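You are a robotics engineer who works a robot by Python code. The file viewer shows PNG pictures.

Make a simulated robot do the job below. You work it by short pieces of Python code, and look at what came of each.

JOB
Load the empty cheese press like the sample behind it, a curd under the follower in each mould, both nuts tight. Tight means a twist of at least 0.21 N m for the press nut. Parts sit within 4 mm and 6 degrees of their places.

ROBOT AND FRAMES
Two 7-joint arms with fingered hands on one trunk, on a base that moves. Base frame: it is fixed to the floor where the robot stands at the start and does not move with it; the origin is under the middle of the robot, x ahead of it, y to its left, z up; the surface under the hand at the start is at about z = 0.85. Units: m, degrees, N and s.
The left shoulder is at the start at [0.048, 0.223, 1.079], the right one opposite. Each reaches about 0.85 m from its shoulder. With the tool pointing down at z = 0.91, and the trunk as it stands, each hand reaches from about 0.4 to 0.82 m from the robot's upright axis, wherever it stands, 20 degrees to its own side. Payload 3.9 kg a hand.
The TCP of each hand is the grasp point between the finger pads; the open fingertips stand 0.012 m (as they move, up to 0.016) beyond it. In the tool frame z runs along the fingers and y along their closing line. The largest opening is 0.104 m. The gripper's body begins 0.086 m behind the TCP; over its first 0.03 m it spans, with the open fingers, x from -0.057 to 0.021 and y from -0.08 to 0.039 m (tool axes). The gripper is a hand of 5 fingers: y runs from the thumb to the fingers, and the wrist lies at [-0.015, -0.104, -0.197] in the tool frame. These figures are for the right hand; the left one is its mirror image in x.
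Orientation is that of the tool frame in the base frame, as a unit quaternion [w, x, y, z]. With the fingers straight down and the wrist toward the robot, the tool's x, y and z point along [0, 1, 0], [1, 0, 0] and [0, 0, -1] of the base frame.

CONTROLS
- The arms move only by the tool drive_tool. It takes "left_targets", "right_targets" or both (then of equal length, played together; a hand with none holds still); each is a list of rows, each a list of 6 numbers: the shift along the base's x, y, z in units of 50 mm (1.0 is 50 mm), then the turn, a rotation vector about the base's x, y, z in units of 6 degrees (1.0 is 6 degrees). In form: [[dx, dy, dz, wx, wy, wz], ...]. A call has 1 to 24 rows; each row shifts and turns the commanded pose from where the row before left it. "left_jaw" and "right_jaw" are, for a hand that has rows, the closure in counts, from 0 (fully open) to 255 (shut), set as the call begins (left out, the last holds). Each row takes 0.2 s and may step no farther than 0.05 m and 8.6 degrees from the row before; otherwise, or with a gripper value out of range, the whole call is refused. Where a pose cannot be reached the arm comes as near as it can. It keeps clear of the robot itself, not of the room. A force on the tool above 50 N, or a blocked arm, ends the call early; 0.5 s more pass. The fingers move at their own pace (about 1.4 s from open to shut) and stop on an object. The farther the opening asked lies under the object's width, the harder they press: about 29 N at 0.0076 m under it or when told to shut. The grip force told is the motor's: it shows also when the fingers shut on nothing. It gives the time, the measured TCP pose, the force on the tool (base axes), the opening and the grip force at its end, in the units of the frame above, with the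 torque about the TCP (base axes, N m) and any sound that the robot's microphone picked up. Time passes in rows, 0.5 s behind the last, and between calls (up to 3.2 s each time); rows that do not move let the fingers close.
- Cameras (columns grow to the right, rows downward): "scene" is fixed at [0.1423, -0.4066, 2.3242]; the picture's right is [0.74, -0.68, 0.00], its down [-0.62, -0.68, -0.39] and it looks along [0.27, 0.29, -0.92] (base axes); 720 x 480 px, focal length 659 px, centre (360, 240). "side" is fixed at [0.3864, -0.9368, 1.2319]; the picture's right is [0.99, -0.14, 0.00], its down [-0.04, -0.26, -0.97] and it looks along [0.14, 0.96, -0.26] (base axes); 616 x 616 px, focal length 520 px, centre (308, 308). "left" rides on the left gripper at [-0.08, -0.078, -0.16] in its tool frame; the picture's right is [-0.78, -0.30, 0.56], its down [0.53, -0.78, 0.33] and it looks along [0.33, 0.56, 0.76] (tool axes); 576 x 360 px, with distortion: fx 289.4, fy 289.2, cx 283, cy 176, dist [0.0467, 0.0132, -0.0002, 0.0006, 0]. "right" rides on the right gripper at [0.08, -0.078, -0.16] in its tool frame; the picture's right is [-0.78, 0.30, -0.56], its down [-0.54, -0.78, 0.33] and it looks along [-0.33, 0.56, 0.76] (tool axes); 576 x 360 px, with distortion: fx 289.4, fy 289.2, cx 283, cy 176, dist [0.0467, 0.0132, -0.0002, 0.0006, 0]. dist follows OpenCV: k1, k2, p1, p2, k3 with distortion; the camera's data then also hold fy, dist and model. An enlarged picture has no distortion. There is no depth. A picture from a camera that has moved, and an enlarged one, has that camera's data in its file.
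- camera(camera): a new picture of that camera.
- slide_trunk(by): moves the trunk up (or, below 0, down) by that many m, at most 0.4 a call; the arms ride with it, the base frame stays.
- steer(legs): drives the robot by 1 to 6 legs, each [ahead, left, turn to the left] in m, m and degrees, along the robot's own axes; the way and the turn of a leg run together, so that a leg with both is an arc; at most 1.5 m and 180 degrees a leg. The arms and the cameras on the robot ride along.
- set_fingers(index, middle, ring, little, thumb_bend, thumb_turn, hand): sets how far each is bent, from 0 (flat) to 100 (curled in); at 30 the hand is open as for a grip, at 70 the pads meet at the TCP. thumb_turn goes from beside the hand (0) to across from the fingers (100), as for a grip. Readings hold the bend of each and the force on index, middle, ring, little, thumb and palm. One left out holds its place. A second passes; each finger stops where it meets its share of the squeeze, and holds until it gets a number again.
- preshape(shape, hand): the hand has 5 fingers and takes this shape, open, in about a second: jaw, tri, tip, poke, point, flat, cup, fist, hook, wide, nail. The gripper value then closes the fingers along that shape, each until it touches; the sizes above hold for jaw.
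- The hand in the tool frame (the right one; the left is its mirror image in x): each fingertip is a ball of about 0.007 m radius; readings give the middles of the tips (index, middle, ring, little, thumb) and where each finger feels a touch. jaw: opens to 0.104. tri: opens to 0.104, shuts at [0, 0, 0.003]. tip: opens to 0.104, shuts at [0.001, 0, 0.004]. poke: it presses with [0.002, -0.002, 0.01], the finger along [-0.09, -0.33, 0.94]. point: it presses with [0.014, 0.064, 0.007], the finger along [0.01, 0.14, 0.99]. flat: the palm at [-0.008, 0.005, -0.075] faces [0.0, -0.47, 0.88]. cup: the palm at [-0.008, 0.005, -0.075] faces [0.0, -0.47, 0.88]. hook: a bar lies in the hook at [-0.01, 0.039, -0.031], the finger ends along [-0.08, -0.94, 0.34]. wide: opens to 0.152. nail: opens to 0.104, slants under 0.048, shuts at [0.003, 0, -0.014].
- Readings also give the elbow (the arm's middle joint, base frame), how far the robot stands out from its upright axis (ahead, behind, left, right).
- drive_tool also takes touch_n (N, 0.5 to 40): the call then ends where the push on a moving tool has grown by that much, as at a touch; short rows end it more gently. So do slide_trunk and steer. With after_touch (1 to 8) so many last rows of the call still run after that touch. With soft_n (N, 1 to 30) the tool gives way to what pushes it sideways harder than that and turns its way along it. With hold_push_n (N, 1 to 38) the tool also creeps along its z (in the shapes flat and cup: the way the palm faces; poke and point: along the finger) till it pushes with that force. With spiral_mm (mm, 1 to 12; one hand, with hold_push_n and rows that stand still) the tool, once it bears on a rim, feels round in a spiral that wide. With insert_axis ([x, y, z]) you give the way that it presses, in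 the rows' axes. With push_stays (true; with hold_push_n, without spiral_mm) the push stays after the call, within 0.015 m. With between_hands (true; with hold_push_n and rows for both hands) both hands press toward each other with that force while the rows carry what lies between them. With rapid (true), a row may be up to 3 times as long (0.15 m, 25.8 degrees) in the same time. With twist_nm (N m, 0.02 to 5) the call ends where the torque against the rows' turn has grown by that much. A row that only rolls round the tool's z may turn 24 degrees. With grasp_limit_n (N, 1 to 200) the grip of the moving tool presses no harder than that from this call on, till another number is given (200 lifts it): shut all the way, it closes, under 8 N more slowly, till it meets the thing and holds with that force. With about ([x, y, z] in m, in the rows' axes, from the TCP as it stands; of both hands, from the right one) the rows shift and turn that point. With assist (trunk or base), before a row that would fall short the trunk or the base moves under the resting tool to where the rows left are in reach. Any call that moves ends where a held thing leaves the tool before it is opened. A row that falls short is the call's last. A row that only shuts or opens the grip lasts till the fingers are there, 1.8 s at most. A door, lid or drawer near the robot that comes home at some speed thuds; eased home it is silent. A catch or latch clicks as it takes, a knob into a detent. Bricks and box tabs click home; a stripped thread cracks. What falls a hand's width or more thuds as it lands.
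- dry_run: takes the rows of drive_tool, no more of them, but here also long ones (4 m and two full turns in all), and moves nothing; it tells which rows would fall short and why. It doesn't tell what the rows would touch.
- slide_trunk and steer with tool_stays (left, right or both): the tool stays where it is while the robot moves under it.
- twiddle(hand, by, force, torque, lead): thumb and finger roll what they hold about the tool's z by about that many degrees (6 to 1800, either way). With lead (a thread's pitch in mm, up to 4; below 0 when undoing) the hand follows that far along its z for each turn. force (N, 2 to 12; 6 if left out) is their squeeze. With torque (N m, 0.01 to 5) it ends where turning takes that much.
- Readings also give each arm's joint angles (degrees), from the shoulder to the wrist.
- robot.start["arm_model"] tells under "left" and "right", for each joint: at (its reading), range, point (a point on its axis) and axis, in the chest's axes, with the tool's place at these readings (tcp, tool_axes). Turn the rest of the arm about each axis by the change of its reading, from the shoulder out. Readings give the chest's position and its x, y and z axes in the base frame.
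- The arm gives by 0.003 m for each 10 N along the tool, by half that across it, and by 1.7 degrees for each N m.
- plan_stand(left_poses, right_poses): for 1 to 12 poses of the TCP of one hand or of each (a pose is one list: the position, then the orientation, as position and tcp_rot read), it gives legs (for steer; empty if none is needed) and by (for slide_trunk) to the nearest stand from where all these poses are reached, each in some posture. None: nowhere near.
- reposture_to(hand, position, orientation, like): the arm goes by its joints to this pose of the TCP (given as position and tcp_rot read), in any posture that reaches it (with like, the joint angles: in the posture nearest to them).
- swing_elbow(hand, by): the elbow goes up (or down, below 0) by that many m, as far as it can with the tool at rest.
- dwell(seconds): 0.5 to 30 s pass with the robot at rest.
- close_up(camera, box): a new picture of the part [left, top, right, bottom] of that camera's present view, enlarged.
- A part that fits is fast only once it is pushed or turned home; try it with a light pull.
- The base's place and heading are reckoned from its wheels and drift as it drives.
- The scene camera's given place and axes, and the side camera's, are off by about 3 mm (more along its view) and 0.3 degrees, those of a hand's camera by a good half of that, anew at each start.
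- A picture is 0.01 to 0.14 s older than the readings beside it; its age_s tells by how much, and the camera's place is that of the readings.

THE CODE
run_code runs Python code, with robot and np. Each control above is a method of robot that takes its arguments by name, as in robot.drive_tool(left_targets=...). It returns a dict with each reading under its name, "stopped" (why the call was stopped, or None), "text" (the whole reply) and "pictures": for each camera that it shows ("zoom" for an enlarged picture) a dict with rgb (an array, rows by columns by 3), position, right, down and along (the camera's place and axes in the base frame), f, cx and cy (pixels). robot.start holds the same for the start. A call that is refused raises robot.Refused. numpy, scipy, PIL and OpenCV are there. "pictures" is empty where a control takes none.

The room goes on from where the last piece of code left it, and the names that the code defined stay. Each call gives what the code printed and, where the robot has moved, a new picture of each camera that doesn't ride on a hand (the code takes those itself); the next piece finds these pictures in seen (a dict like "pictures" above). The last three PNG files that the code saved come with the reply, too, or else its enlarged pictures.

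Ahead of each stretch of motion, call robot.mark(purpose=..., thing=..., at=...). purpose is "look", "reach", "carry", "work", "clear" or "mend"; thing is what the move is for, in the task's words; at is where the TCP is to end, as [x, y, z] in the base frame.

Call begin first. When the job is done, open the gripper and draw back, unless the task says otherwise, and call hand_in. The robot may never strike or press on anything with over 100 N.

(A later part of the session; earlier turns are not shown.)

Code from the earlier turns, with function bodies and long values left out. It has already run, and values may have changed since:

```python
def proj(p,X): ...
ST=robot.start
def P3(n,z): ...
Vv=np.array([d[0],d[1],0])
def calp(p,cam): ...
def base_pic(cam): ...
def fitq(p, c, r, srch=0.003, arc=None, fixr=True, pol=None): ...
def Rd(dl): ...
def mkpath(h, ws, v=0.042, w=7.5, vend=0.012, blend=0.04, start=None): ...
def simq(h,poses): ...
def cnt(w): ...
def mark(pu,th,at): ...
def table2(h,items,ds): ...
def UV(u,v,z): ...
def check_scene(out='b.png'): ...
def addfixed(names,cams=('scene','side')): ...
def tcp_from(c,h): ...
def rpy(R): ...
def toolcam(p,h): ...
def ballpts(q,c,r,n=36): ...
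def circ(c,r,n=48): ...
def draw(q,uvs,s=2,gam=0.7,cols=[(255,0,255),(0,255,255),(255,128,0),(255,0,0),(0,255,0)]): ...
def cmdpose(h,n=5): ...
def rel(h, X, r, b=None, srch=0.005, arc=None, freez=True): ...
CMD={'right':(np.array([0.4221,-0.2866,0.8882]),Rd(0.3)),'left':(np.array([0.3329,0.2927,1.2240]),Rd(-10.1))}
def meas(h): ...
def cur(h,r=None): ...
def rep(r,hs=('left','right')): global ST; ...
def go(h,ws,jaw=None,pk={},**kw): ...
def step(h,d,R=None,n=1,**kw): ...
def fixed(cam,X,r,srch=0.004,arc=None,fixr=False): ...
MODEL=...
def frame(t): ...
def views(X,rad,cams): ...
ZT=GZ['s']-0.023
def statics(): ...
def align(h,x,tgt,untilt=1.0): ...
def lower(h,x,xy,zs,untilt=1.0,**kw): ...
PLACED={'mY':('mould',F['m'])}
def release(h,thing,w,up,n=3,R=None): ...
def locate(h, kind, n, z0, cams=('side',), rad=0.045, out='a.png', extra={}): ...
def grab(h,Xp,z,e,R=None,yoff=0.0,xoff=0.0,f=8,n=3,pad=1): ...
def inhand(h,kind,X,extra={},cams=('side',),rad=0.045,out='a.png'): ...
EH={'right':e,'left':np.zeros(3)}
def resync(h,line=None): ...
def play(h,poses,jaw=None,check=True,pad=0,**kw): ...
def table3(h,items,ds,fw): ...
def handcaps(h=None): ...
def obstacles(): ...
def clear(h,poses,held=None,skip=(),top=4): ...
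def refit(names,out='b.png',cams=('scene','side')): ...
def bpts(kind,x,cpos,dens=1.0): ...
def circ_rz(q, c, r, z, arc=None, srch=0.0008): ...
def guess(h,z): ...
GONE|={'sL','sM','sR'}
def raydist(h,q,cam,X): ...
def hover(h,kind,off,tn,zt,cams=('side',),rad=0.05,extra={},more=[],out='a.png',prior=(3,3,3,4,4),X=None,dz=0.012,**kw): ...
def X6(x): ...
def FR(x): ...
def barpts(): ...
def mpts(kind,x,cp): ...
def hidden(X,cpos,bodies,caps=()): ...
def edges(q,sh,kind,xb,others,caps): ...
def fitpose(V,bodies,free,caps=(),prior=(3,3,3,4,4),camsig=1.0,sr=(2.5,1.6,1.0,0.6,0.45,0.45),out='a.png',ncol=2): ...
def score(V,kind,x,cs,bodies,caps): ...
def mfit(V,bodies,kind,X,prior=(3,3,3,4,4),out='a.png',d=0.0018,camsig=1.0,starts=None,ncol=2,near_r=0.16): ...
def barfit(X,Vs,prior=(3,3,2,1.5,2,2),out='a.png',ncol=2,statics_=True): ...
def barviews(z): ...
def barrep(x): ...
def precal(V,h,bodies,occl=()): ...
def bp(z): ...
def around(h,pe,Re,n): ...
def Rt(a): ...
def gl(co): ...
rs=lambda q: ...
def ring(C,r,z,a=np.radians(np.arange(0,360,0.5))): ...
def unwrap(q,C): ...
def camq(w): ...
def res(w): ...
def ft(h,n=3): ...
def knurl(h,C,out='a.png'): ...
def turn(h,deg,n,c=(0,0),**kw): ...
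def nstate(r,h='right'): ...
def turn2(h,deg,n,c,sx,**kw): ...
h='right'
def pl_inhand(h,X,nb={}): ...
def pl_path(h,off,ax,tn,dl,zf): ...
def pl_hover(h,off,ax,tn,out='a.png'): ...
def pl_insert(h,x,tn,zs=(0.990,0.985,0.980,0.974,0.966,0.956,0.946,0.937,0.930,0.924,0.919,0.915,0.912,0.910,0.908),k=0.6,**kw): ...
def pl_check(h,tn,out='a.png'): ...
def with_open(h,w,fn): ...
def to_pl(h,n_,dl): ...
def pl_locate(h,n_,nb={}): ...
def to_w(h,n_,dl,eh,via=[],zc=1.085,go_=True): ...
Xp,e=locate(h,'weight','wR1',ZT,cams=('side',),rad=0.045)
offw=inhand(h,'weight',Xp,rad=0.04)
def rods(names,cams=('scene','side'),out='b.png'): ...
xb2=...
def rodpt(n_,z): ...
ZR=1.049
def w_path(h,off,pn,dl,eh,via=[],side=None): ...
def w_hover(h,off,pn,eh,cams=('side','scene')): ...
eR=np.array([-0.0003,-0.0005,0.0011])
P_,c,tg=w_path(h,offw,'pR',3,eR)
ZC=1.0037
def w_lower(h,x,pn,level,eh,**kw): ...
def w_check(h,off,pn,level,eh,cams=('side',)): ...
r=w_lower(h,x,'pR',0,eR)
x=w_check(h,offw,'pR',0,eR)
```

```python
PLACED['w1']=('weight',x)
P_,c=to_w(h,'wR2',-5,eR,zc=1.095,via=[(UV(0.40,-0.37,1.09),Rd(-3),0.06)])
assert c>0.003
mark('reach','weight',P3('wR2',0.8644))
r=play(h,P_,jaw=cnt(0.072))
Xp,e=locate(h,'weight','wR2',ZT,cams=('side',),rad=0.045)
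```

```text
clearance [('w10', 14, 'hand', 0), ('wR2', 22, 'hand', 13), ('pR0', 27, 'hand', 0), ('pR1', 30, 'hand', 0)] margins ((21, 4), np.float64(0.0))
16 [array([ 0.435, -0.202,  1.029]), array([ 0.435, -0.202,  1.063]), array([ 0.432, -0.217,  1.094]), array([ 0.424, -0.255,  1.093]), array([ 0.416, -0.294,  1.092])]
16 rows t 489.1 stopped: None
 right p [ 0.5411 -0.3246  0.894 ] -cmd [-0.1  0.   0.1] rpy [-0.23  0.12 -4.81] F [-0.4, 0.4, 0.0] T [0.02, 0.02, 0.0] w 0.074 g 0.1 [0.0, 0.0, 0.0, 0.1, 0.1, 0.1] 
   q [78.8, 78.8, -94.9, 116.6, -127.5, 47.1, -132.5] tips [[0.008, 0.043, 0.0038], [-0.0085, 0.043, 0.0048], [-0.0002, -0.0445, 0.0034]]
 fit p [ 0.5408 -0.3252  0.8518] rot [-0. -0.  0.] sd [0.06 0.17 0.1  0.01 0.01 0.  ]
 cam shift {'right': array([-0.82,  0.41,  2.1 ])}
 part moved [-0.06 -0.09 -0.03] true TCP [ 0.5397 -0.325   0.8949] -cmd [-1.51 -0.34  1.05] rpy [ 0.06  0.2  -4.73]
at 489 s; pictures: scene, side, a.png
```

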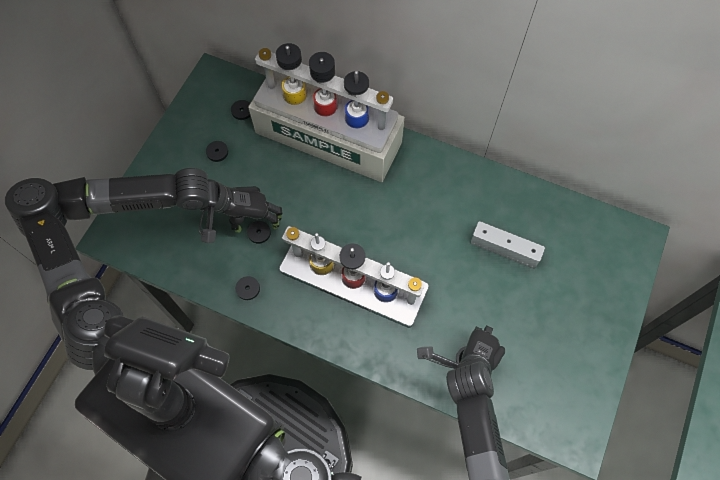

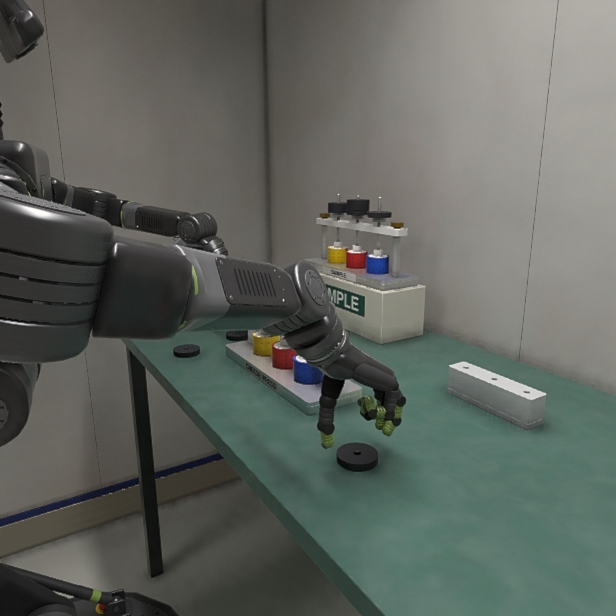

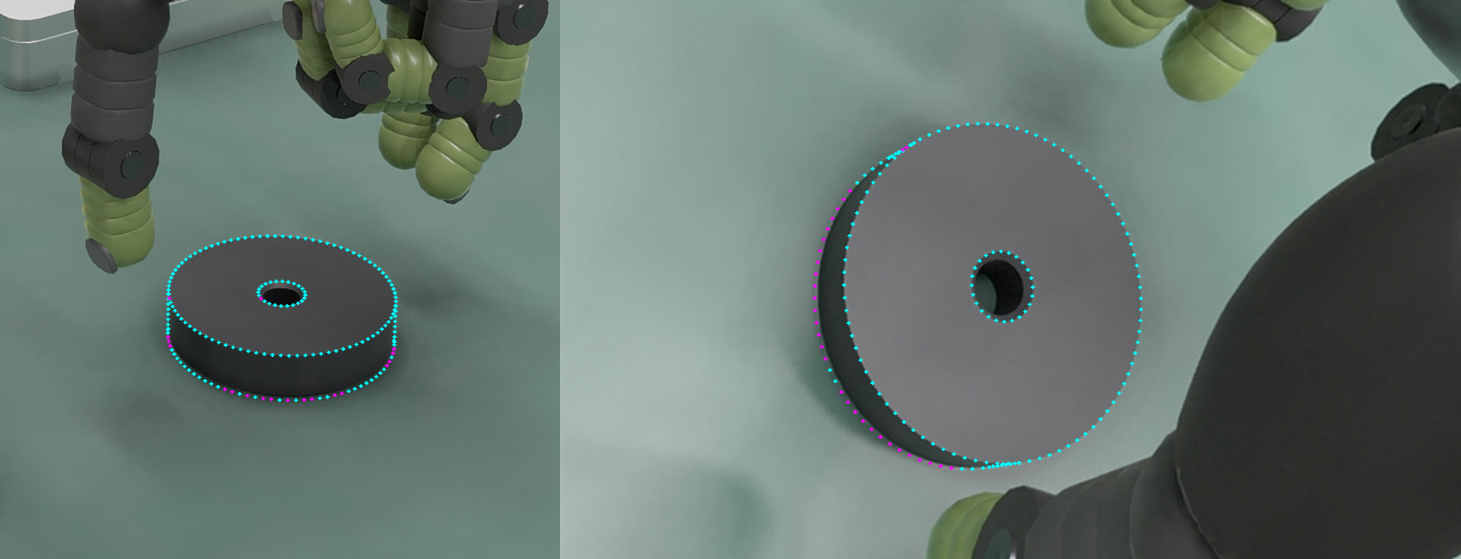

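```python
def w_pick(h,n_,Xp,e,eh):
    r=grab(h,Xp,0.8645,0.7*e+0.3*eh,yoff=0.0012,f=13,pad=2);nstate(r,h);T_=r.get(h+'_touch')
    off=inhand(h,'weight',Xp,rad=0.04,out='c.png')
    assert T_ and all(T_[i] is not None and 0.001<T_[i][2]<0.009 for i in(0,1,4)) and abs(off[0])<0.003 and abs(off[1])<0.004 and 0.011<off[2]<0.0145
    GONE.add(n_);return off
offw=w_pick(h,'wR2',Xp,e,eR);eR=np.array([-0.0007,0.0,0.0009])
P_,c,tg=w_path(h,offw,'pB',0,eR)
assert c>0.004
mark('carry','weight',tg-[0,0,0.051])
r=play(h,P_)
x=w_hover(h,offw,'pB',eR,cams=('side',))
```

```text
3 rows t 490.1 stopped: None
 right p [ 0.5438 -0.3234  0.8647] -cmd [0.7 1.  1.3] rpy [-0.07  0.09 -4.81] F [0.9, -0.1, 0.1] T [0.02, -0.05, -0.04] w 0.074 g 0.0 [0.1, 0.0, 0.0, 0.0, 0.0, 0.0] 
   q [75.1, 77.0, -96.1, 114.2, -132.2, 43.7, -129.4] tips [[0.008, 0.043, 0.0038], [-0.0085, 0.043, 0.0048], [-0.0002, -0.0445, 0.0034]]
2 rows t 491.9 stopped: None
 right p [ 0.544  -0.3236  0.865 ] -cmd [0.9 0.8 1.6] rpy [-0.16  0.03 -4.81] F [-0.7, -0.2, -0.5] T [-0.03, -0.07, 0.01] w 0.0468 g 12.8 [5.8, 6.6, 0.0, 0.0, 12.9, 0.1] 
   q [75.1, 77.0, -96.1, 114.2, -132.2, 43.6, -129.4] tips [[0.0086, 0.0286, 0.0037], [-0.0092, 0.0295, 0.0041], [-0.0007, -0.0355, 0.0034]]
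 >> Ftool [ 0.  -0.7  0.5] Tz 0.01 touch [[8.0, 24.4, 3.3], [-6.4, 23.7, 3.9], [0.1, -29.9, 3.6]]
 fit p [ 0.5392 -0.3253  0.8513] rot [-0.09 -0.06  0.  ] sd [0.38 0.13 0.51 0.34 0.4  0.  ]
 cam shift {'right': array([0., 0., 0.])}
 origin in tool [-0.31 -2.31 13.63]
 clearance [('pB0', 5, 'held', 13), ('w10', 46, 'held', 13), ('pR0', 48, 'held', 13), ('pB1', 50, 'held', 13)] margins ((23, 4), np.float64(0.0001))
14
14 rows t 495.8 stopped: None
 right p [ 0.5134 -0.0844  1.0672] -cmd [-0.4 -0.6 -0.5] rpy [0.   0.   0.06] F [-0.3, 0.0, -1.6] T [-0.02, 0.0, 0.04] w 0.0467 g 12.7 [6.2, 7.4, 0.0, 0.0, 12.9, 0.0] 
   q [98.1, 41.7, -83.5, 116.3, -114.4, 81.6, -114.5] tips [[0.0086, 0.0286, 0.0037], [-0.0098, 0.0284, 0.0035], [-0.0007, -0.0355, 0.0034]]
 scores [1.24, 1.24, 1.24, 1.24, 1.24, 1.24, 1.23, 1.23, 1.16]
 fit p [ 0.511  -0.085   1.0546] rot [1.52 0.65 0.  ] sd [0.06 0.05 0.03 0.09 0.13 0.  ]
 cam shift {'right': array([-0.52,  0.47,  2.95])}
 weight - rod top [0.06 0.06 5.65] in tool [-0.2 -2.4 14.4] e [-0.7 -0.1  1.3]
at 496 s; pictures: scene, side, c.png, a.png
```

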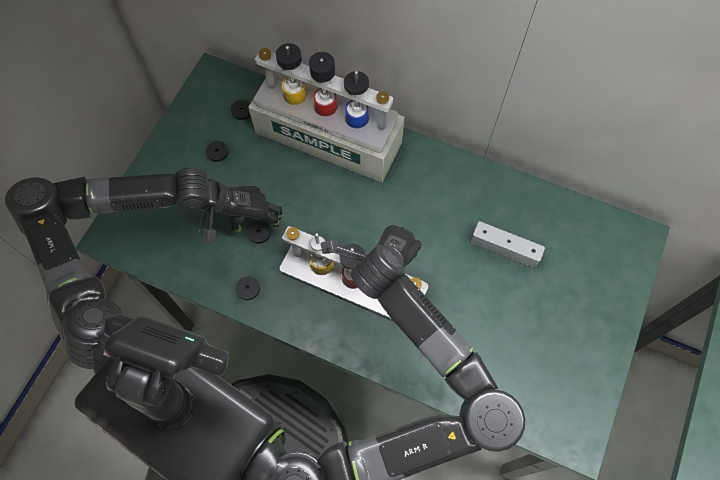

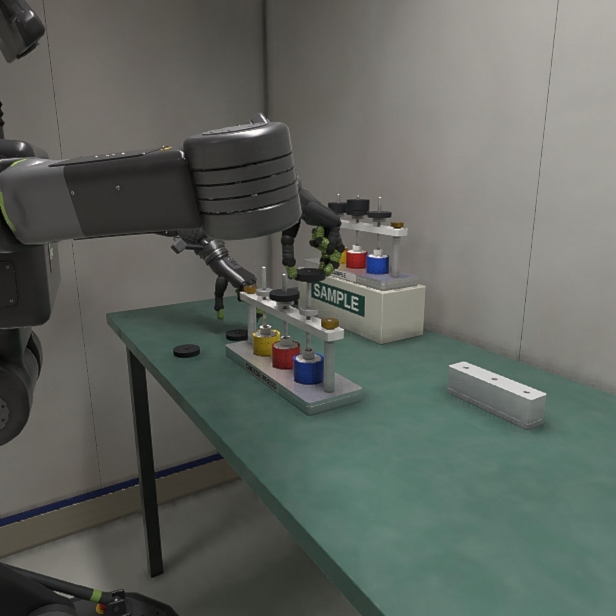

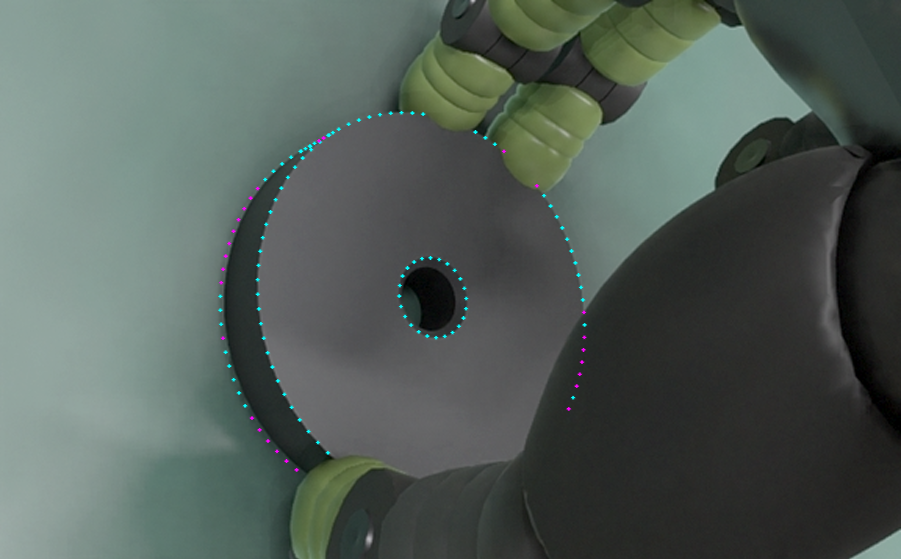

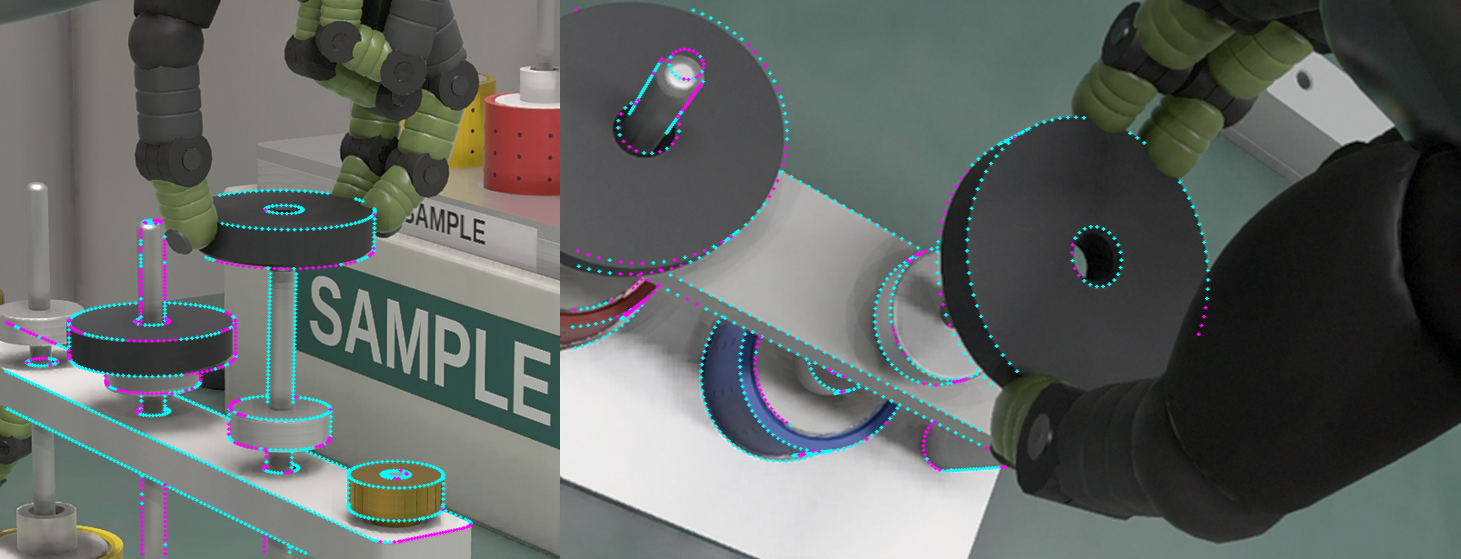

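```python
r=w_lower(h,x,'pB',0,eR)
x=w_check(h,offw,'pB',0,eR)
```

```text
11 rows t 499.4 stopped: stopped in row 11 (right hand): the force on the tool changed by as much as was asked; the commanded pose now lies on the row's line, as far along as the tool got
  > stopped in row 11 (right hand): the force on the tool changed by as much as was asked; the commanded pose now lies on the row's line, as far along as the tool got
 right p [ 0.5126 -0.0856  1.0147] -cmd [ 0.2 -1.1  1.9] rpy [-1.14  0.07  0.06] F [0.1, 0.3, -1.4] T [0.02, -0.03, -0.02] w 0.0464 g 13.0 [6.5, 7.5, 0.0, 0.1, 13.1, 0.0] 
   q [93.0, 41.7, -87.2, 118.1, -121.9, 79.1, -111.6] tips [[0.0086, 0.0286, 0.0037], [-0.0098, 0.0284, 0.0035], [0.0011, -0.0349, 0.0032]]
  resync on line right dry [ 0.5122 -0.084   1.0151] -> [ 0.5124 -0.0844  1.0151]
 scores [1.2, 1.19, 1.19, 1.19, 1.18, 1.18, 1.18, 0.88, 0.84]
 fit p [ 0.5086 -0.086   1.0036] rot [-1.08 -0.21 -0.  ] sd [0.07 0.05 0.04 0.11 0.16 0.  ]
 cam shift {'right': array([-0.75,  1.27,  0.71])}
 weight - seat [-1.24 -0.13 -0.14]
at 499 s; pictures: scene, side, a.png
```

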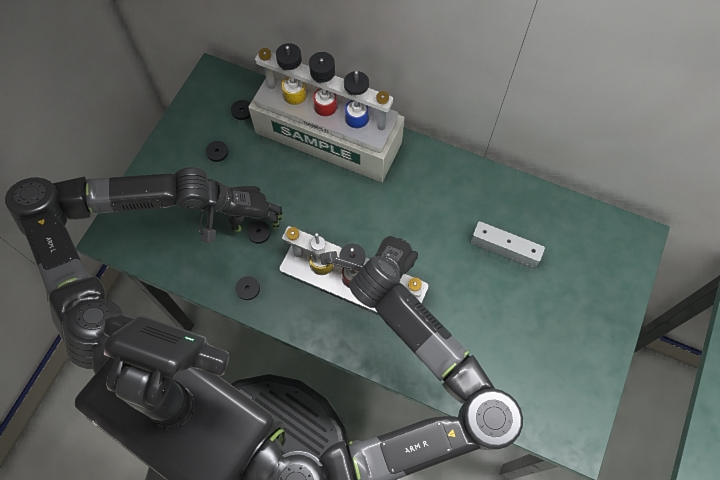

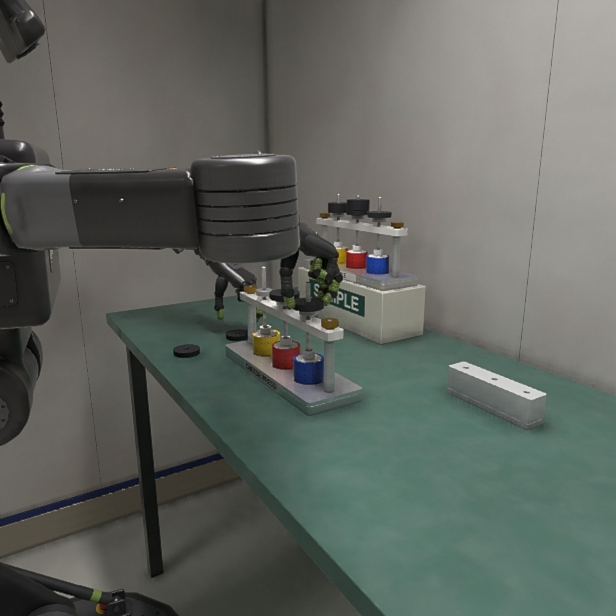

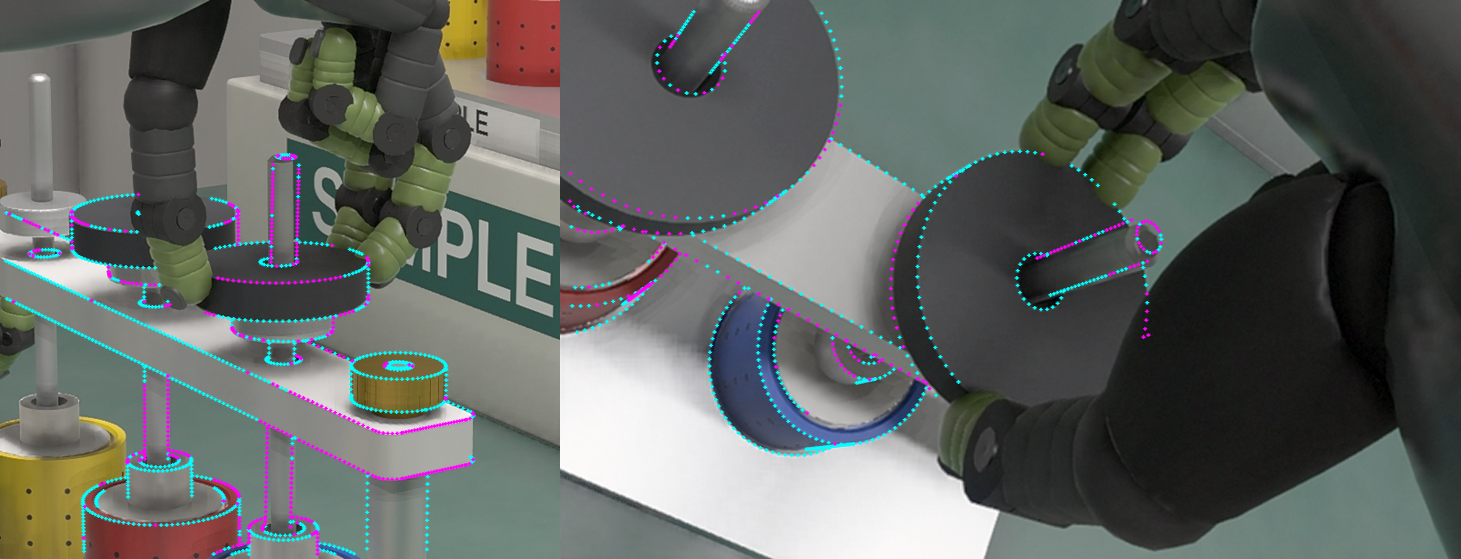

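```python
PLACED['w2']=('weight',x)
p,R=cur(h);sb=calp(base_pic('side'),'side')
print(proj(sb,np.array([rodpt('pY',1.07),rodpt('pR',1.07)])))
for u_,v_,z_,d_ in[(0.52,-0.50,1.16,-15),(0.48,-0.48,1.18,-10),(0.45,-0.50,1.14,-10),(0.55,-0.46,1.17,-15)]:
    P_=mkpath(h,[(np.r_[p[:2],1.10],Rd(0),0.02),(UV(u_,v_,z_),Rd(d_))]);s=simq(h,P_);el=s[3]
    print(u_,v_,z_,s[0],el,proj(sb,np.array([el-[0,0,0.06]])))
```

```text
[[263.5173 256.1274]
 [285.0421 262.3821]]
0.52 -0.5 1.16 (27, 4) [ 0.3724 -0.4766  1.2472] [[216.1354 224.5949]]
0.48 -0.48 1.18 (27, 4) [ 0.3567 -0.4977  1.2509] [[195.8208 223.0127]]
0.45 -0.5 1.14 (27, 4) [ 0.3305 -0.5325  1.2296] [[159.1619 256.6106]]
0.55 -0.46 1.17 (27, 4) [ 0.392  -0.4366  1.2583] [[237.8838 207.8648]]
at 499 s; pictures: none, as the robot has not moved
```

```python
pk=UV(0.52,-0.48,1.16)
P_=[(p,R)]+mkpath(h,[(np.r_[p[:2],1.10],Rd(0),0.02),(pk,Rd(-15))]);c=with_open(h,0.072,lambda:clear(h,P_[2:],top=3))
assert c>0.005
mark('clear','weight',pk)
r=play(h,P_,jaw=cnt(0.072))
def rods(names,cams=('scene','side'),out='b.png'):
    V=[]
    for n_ in names:V+=views(PLACED[n_][1][:3]+[0,0,0.09],0.055,list(cams))
    ws_=[k for k,v in PLACED.items() if v[0]=='weight' and any(np.linalg.norm(v[1][:2]-PLACED[n_][1][:2])<0.01 for n_ in names)]
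    F_,cs_=fitpose(V,{**statics(),**PLACED},names+ws_,handcaps(),prior=(1.5,1.5,1,1.5,1.5),out=out,ncol=2)
    for n_ in names+ws_:PLACED[n_]=(PLACED[n_][0],F_[n_])
    for n_ in names:print(' top',n_,rodpt(n_,ZR))
rods(['pY','pR','pB'])
h='left';Xp,e=locate(h,'weight','wL2',ZT,cams=('scene',),rad=0.045)
```

```text
clearance [('w20', 15, 'hand', 0), ('pB0', 25, 'hand', 0), ('pB1', 31, 'hand', 0)] margins ((28, 4), np.float64(0.0002))
11 rows t 503.5 stopped: None
 right p [ 0.6679 -0.2311  1.1609] -cmd [-0.8  0.4  0.9] rpy [ -0.09  -0.07 -14.6 ] F [0.6, 0.3, 0.2] T [-0.01, -0.03, 0.0] w 0.0735 g 0.1 [0.0, 0.0, 0.1, 0.0, 0.0, 0.1] 
   q [104.3, 47.6, -78.6, 84.0, -107.7, 83.1, -140.3] tips [[0.0088, 0.0429, 0.0039], [-0.0085, 0.0428, 0.0044], [0.0001, -0.0448, 0.0027]]
 fit pY [0.4438 0.063  0.9113] rot [-0.62 -0.03  0.  ] sd [0.04 0.14 0.03 0.08 0.02 0.  ]
 fit pR [ 0.4775 -0.0115  0.9107] rot [ 0.04 -0.55  0.  ] sd [0.06 0.42 0.05 0.2  0.03 0.  ]
 fit pB [ 0.5099 -0.0866  0.9108] rot [-0.83 -0.37 -0.  ] sd [0.08 0.43 0.04 0.2  0.04 0.  ]
 fit w1 [ 0.4761 -0.0123  1.0032] rot [ 0.34 -0.63 -0.  ] sd [0.02 0.03 0.02 0.05 0.06 0.  ]
 fit w2 [ 0.5084 -0.0854  1.0033] rot [-0.82 -0.43 -0.  ] sd [0.02 0.03 0.02 0.05 0.06 0.  ]
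 top pY [0.4438 0.0645 1.049 ]
 top pR [ 0.4762 -0.0116  1.049 ]
 top pB [ 0.509  -0.0846  1.049 ]
 fit p [0.3895 0.2327 0.8518] rot [-0. -0. -0.] sd [0.04 0.06 0.1  0.01 0.01 0.  ]
 cam shift {'left': array([-0.67,  0.66,  1.38])}
 part moved [ 0.   -0.03 -0.02] true TCP [0.3896 0.2314 0.9017] -cmd [-1.1  -1.64  2.38] rpy [ -0.03  -0.03 -55.51]
at 504 s; pictures: scene, side, b.png, a.png
```

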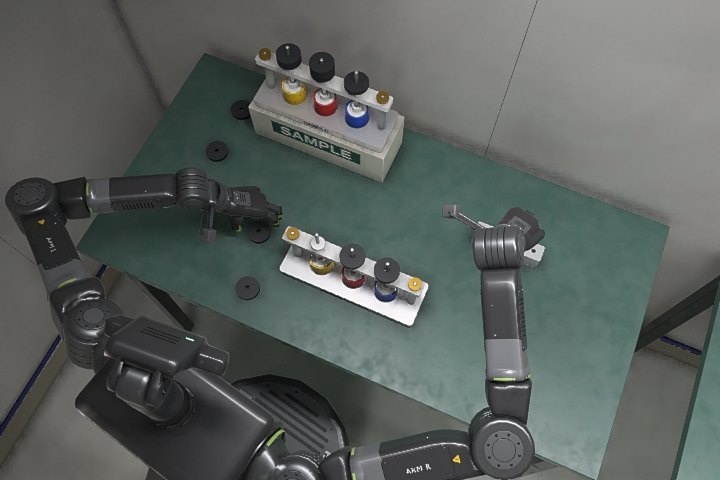

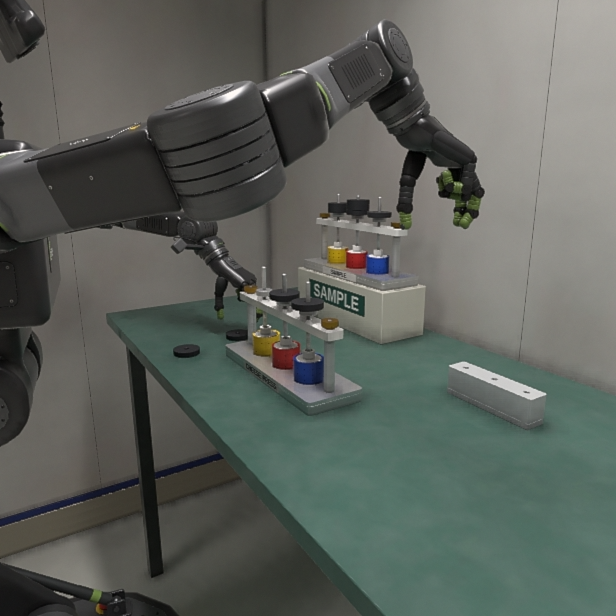

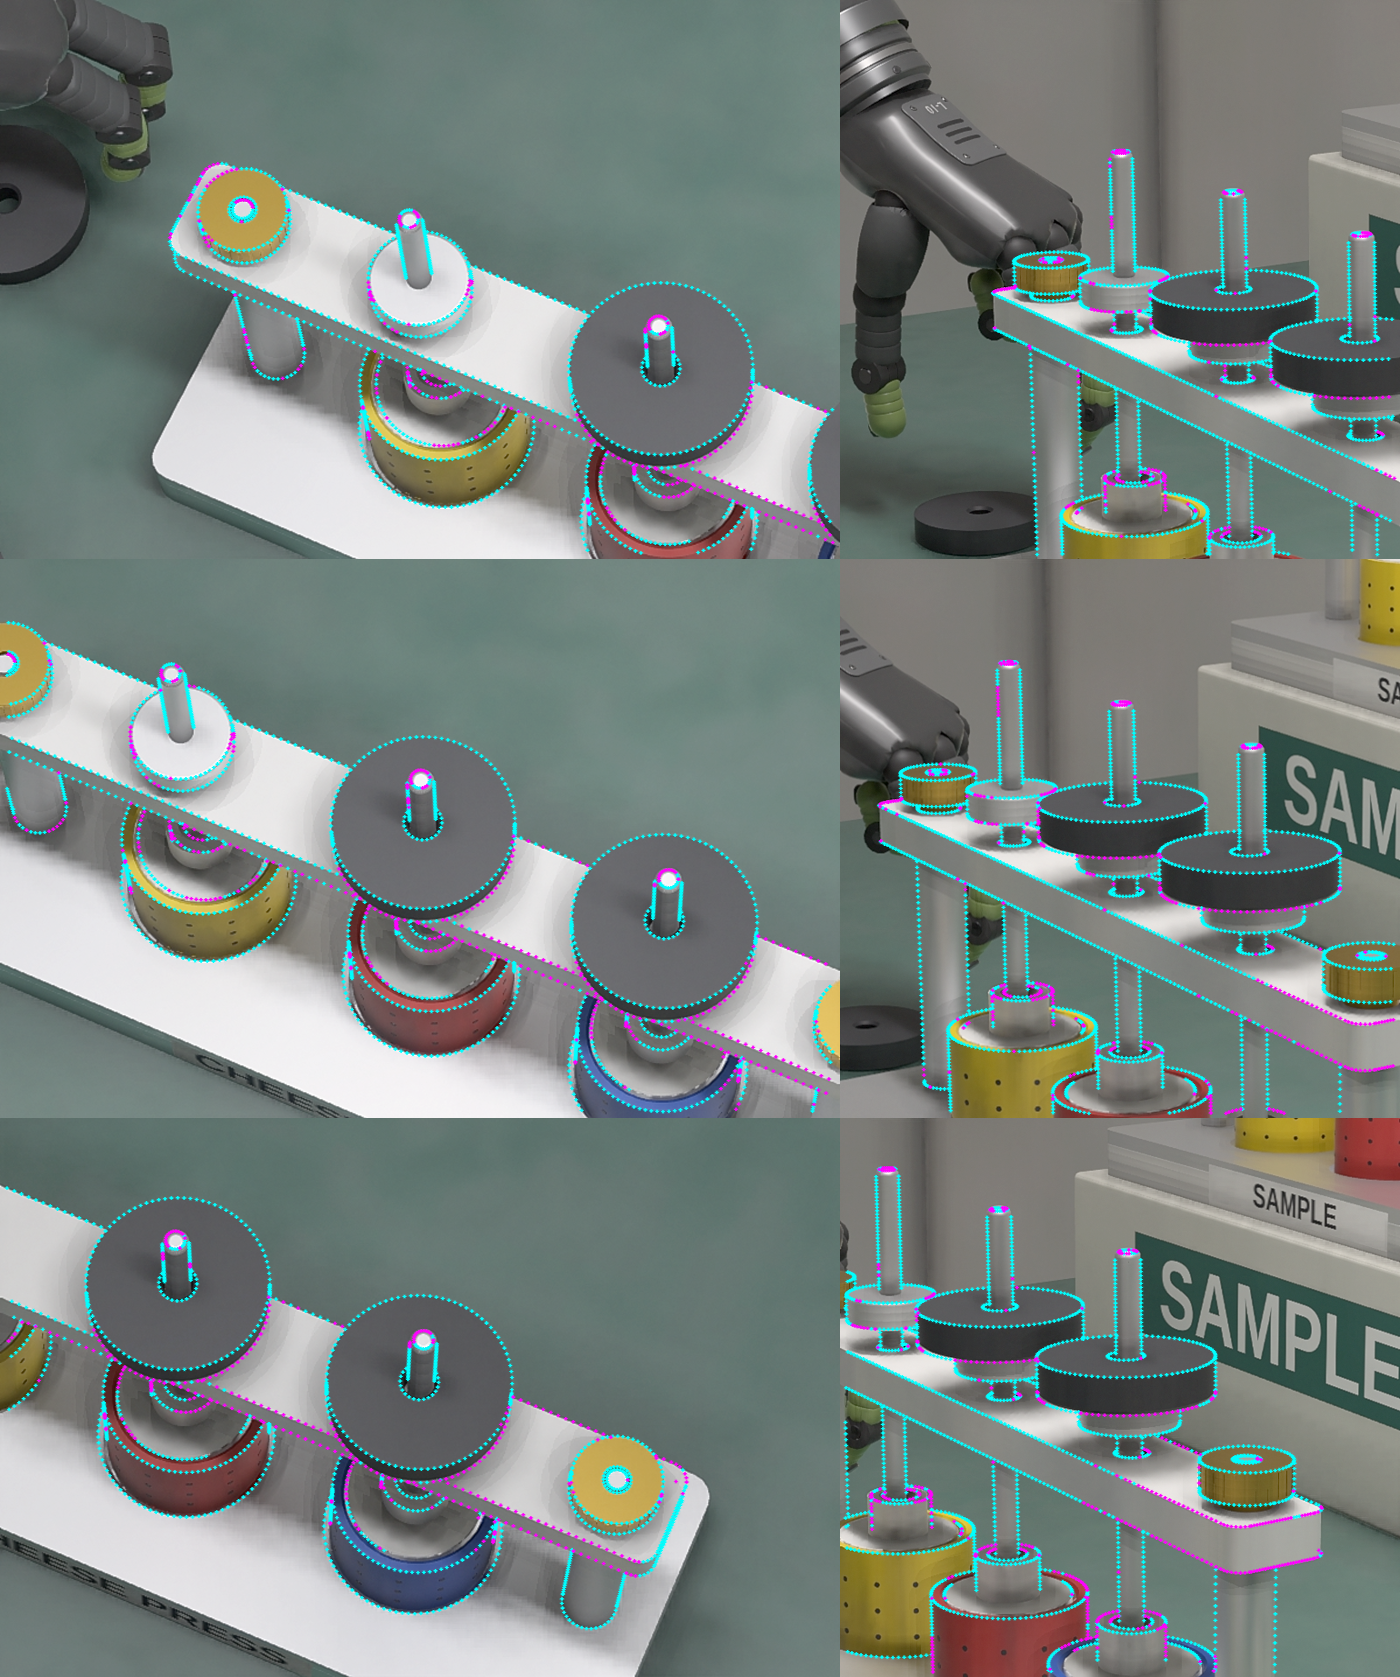

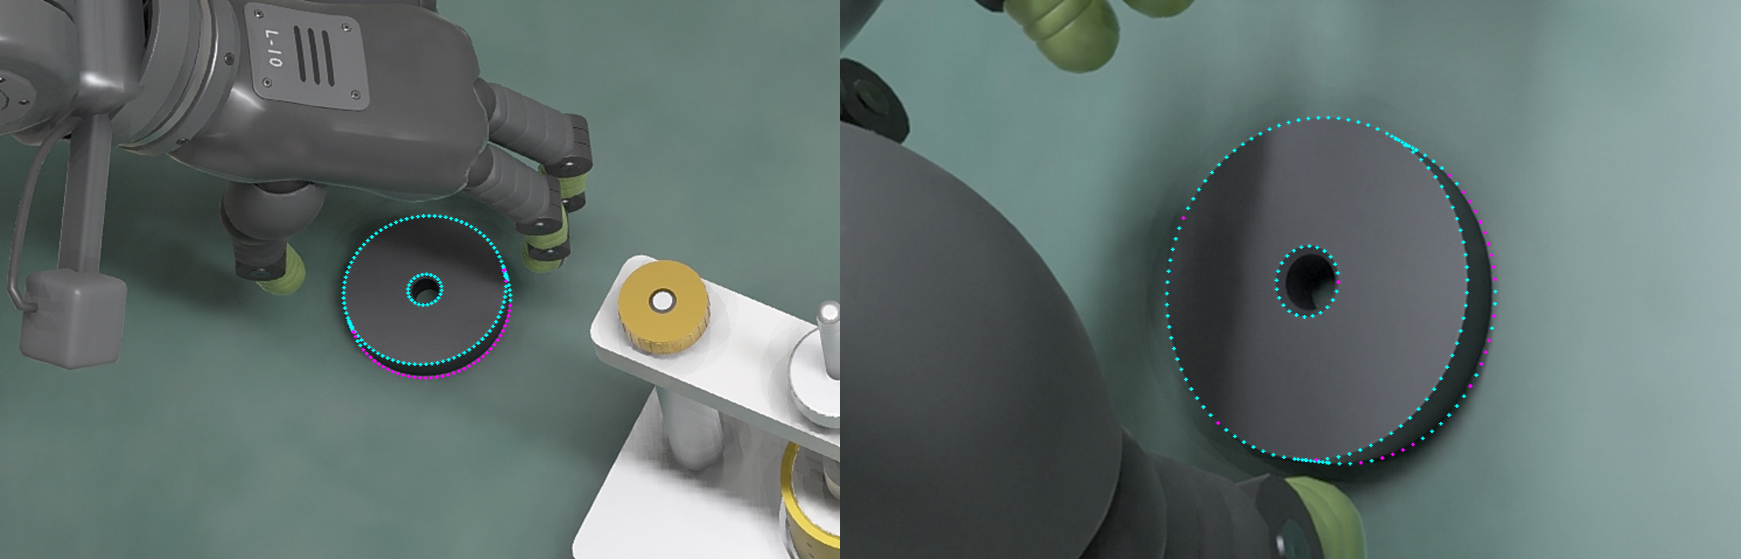

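```python
print(h,Xp,e*1000,sorted(GONE),list(PLACED))
for hh in('left','right'):
    pc,Rc=tcp_from(base_pic(hh),hh);print(hh,'cmd',CMD[hh][0],rpy(CMD[hh][1]),'cam',pc,rpy(Rc),ST[hh+'_grip_width'],ST[hh+'_shape'])
print(rodpt('pR',ZR),rodpt('pY',ZR))
```

```text
left [0.3895 0.2327 0.8518] [-1.0993 -1.6424  2.3772] ['cL', 'cR1', 'cR2', 'f1', 'f2', 'f3', 'mB', 'mR', 'mY', 'mY2', 'nutL', 'nutR', 'pl1', 'pl2', 'pl3', 'sL', 'sM', 'sR', 'wR1', 'wR2'] ['mY', 'mB', 'mR', 'fB', 'fY', 'fR', 'bar', 'nL', 'nR', 'pY', 'pR', 'pB', 'w1', 'w2']
left cmd [0.3907 0.2331 0.8993] [  0.   0. -55.] cam [0.3902 0.2308 0.9003] [ -0.03  -0.03 -55.51] 0.0728 tri
right cmd [ 0.6687 -0.2315  1.16  ] [  0.   0. -15.] cam [ 0.6682 -0.2311  1.1615] [  0.09  -0.06 -14.5 ] 0.0735 tri
[ 0.4762 -0.0116  1.049 ] [0.4438 0.0645 1.049 ]
at 504 s; pictures: none, as the robot has not moved
```

```python
h='left';eL=np.array([-0.0012,-0.0005,0.0007])
mark('reach','weight',P3('wL2',0.8645))
offw=w_pick(h,'wL2',Xp,e,eL)
p,R=cur(h)
P_,c,tg=w_path(h,offw,'pR',-35,eL,via=[(np.r_[p[:2]-0.02*Vv[:2],1.088],Rd(-48),0.06)])
assert c>0.004
mark('carry','weight',tg-[0,0,0.039])
r=play(h,P_)
x=w_hover(h,offw,'pR',eL)
```

```text
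3 rows t 504.8 stopped: None
 left p [0.392  0.2316 0.864 ] -cmd [ 0.4 -1.8  1.4] rpy [  0.04  -0.16 -55.46] F [-0.8, -0.2, 0.4] T [0.0, 0.01, -0.02] w 0.0728 g 0.1 [0.1, 0.0, 0.0, 0.0, 0.0, 0.0] 
   q [62.3, 67.4, -79.5, 114.1, 70.9, -42.3, 2.9] tips [[-0.0093, 0.0437, 0.0043], [0.0095, 0.0426, 0.0038], [-0.0003, -0.0443, 0.0035]]
2 rows t 506.9 stopped: None
 left p [0.3919 0.2317 0.864 ] -cmd [ 0.3 -1.7  1.4] rpy [  0.04  -0.16 -55.46] F [0.0, 0.4, -0.1] T [-0.02, -0.02, 0.01] w 0.0469 g 12.2 [5.9, 6.9, 0.1, 0.0, 12.8, 0.0] 
   q [62.2, 67.4, -79.5, 114.1, 70.9, -42.2, 3.0] tips [[-0.0084, 0.0295, 0.0038], [0.0096, 0.0297, 0.0044], [0.0001, -0.0346, 0.0035]]
 >> Ftool [ 0.3 -0.2  0.1] Tz 0.01 touch [[-7.7, 24.1, 3.7], [7.7, 25.2, 3.5], [0.8, -29.5, 3.4]]
 fit p [0.3901 0.2327 0.8511] rot [ 0.37  0.08 -0.  ] sd [0.33 0.08 0.46 0.37 0.35 0.  ]
 cam shift {'left': array([-0.,  0.,  0.])}
 origin in tool [ 0.7  -2.16 12.84]
 clearance [('pR0', 6, 'held', 14), ('pY0', 24, 'held', 11), ('base', 38, 'hand', 0), ('w10', 39, 'held', 14)] margins ((24, 4), np.float64(0.0003))
15
15 rows t 511.1 stopped: None
 left p [ 0.4799 -0.0131  1.0674] -cmd [ 0.6 -0.9  0.3] rpy [  0.06   0.25 -35.38] F [-0.4, 0.6, -2.3] T [-0.01, -0.03, -0.01] w 0.0466 g 13.0 [5.8, 6.8, 0.1, 0.0, 12.2, 0.0] 
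   q [92.3, 21.2, -77.4, 107.9, 62.5, -83.8, 60.2] tips [[-0.0084, 0.0295, 0.0038], [0.0096, 0.0297, 0.0044], [-0.0002, -0.0344, 0.0025]]
 scores [1.25, 1.25, 1.25, 1.25, 1.25, 1.21, 0.96, 0.73, 0.69]
 fit p [ 0.4775 -0.0111  1.0549] rot [-0.39  0.72 -0.  ] sd [0.05 0.04 0.03 0.08 0.11 0.  ]
 cam shift {'left': array([-1.73,  0.12,  0.18])}
 weight - rod top [1.29 0.5  5.88] in tool [ 1.1 -2.  13.7] e [-0.1 -0.4  1.5]
at 511 s; pictures: scene, side, c.png, a.png
```

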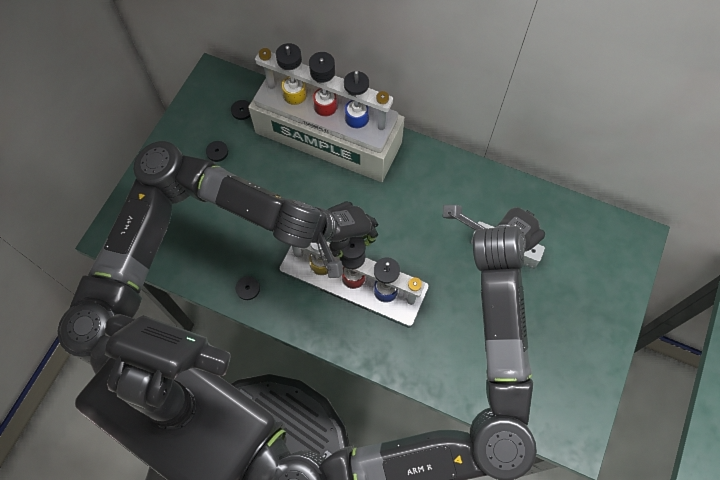

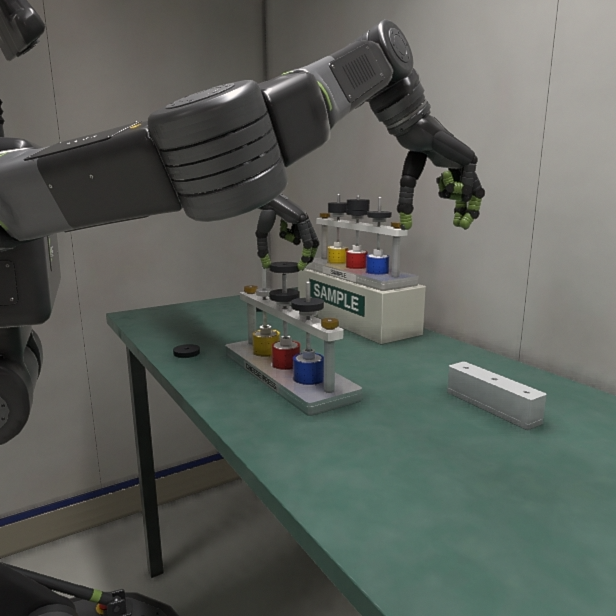

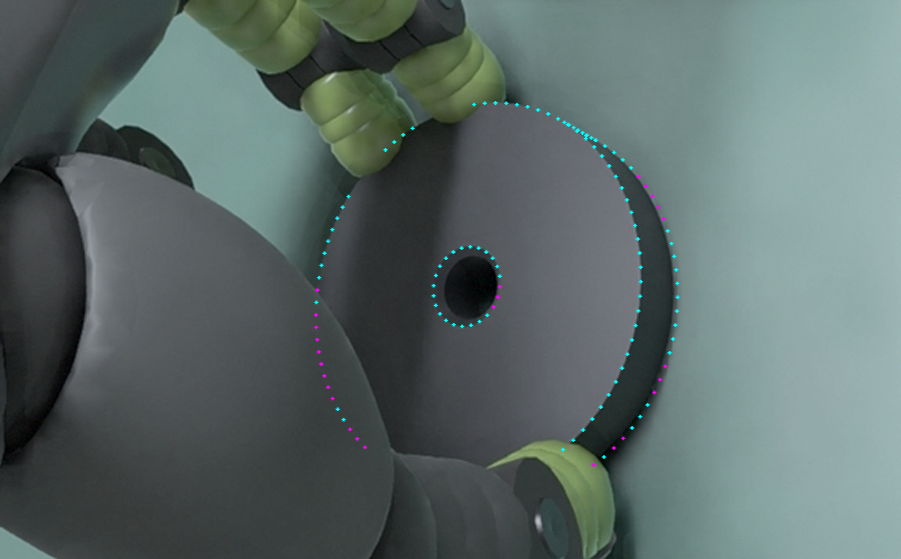

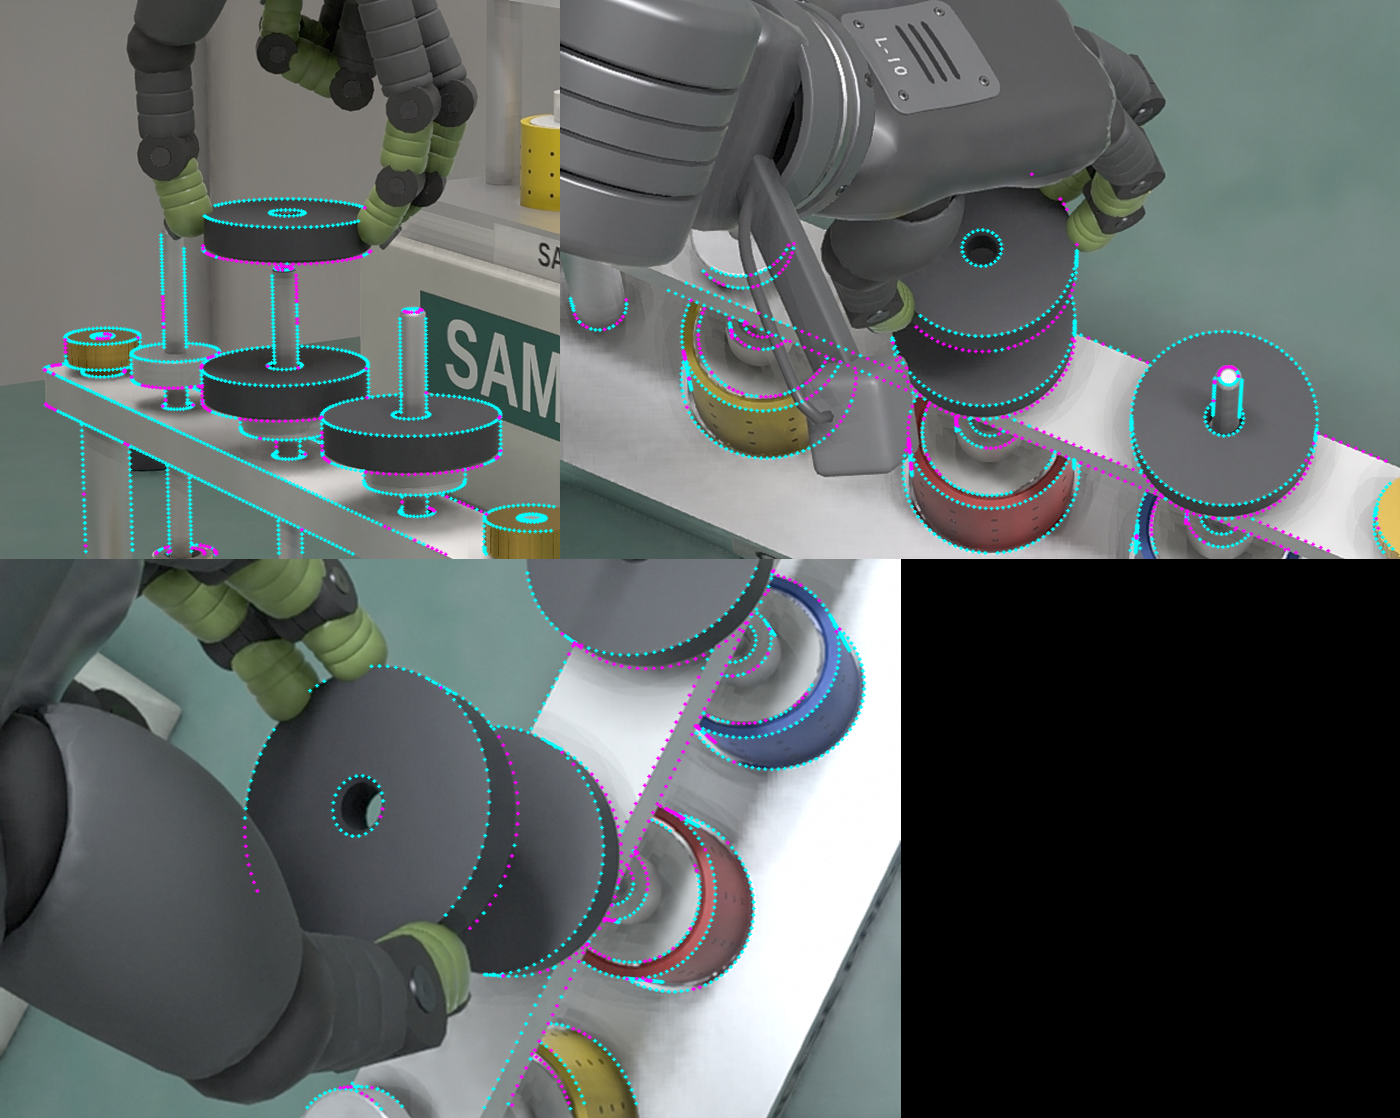

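```python
ZC=1.0033
r=w_lower(h,x,'pR',1,eL)
x=w_check(h,offw,'pR',1,eL,cams=('side','scene'))
```

```text
10 rows t 514.3 stopped: stopped in row 10 (left hand): the force on the tool changed by as much as was asked; the commanded pose now lies on the row's line, as far along as the tool got
  > stopped in row 10 (left hand): the force on the tool changed by as much as was asked; the commanded pose now lies on the row's line, as far along as the tool got
 left p [ 0.4796 -0.0133  1.0291] -cmd [ 1.  -0.6  5.5] rpy [  0.28  -0.38 -35.47] F [-0.1, -0.4, -1.9] T [0.02, -0.04, 0.02] w 0.0466 g 12.4 [5.9, 6.9, 0.0, 0.1, 12.2, 0.1] 
   q [89.0, 22.0, -81.0, 109.8, 57.3, -80.8, 62.5] tips [[-0.0084, 0.0295, 0.0038], [0.0096, 0.0297, 0.0044], [-0.0002, -0.0344, 0.0025]]
  resync on line left dry [ 0.4782 -0.0141  1.0271] -> [ 0.4785 -0.0127  1.0271]
 scores [1.25, 1.25, 1.25, 1.25, 1.25, 1.25, 1.25, 1.24, 0.8]
 fit p [ 0.4769 -0.0116  1.0152] rot [ 0.36 -0.07 -0.  ] sd [0.05 0.05 0.04 0.09 0.11 0.  ]
 cam shift {'left': array([-0.93,  0.19,  0.17])}
 weight - seat [ 0.38 -0.   -0.12]
at 514 s; pictures: scene, side, a.png
```

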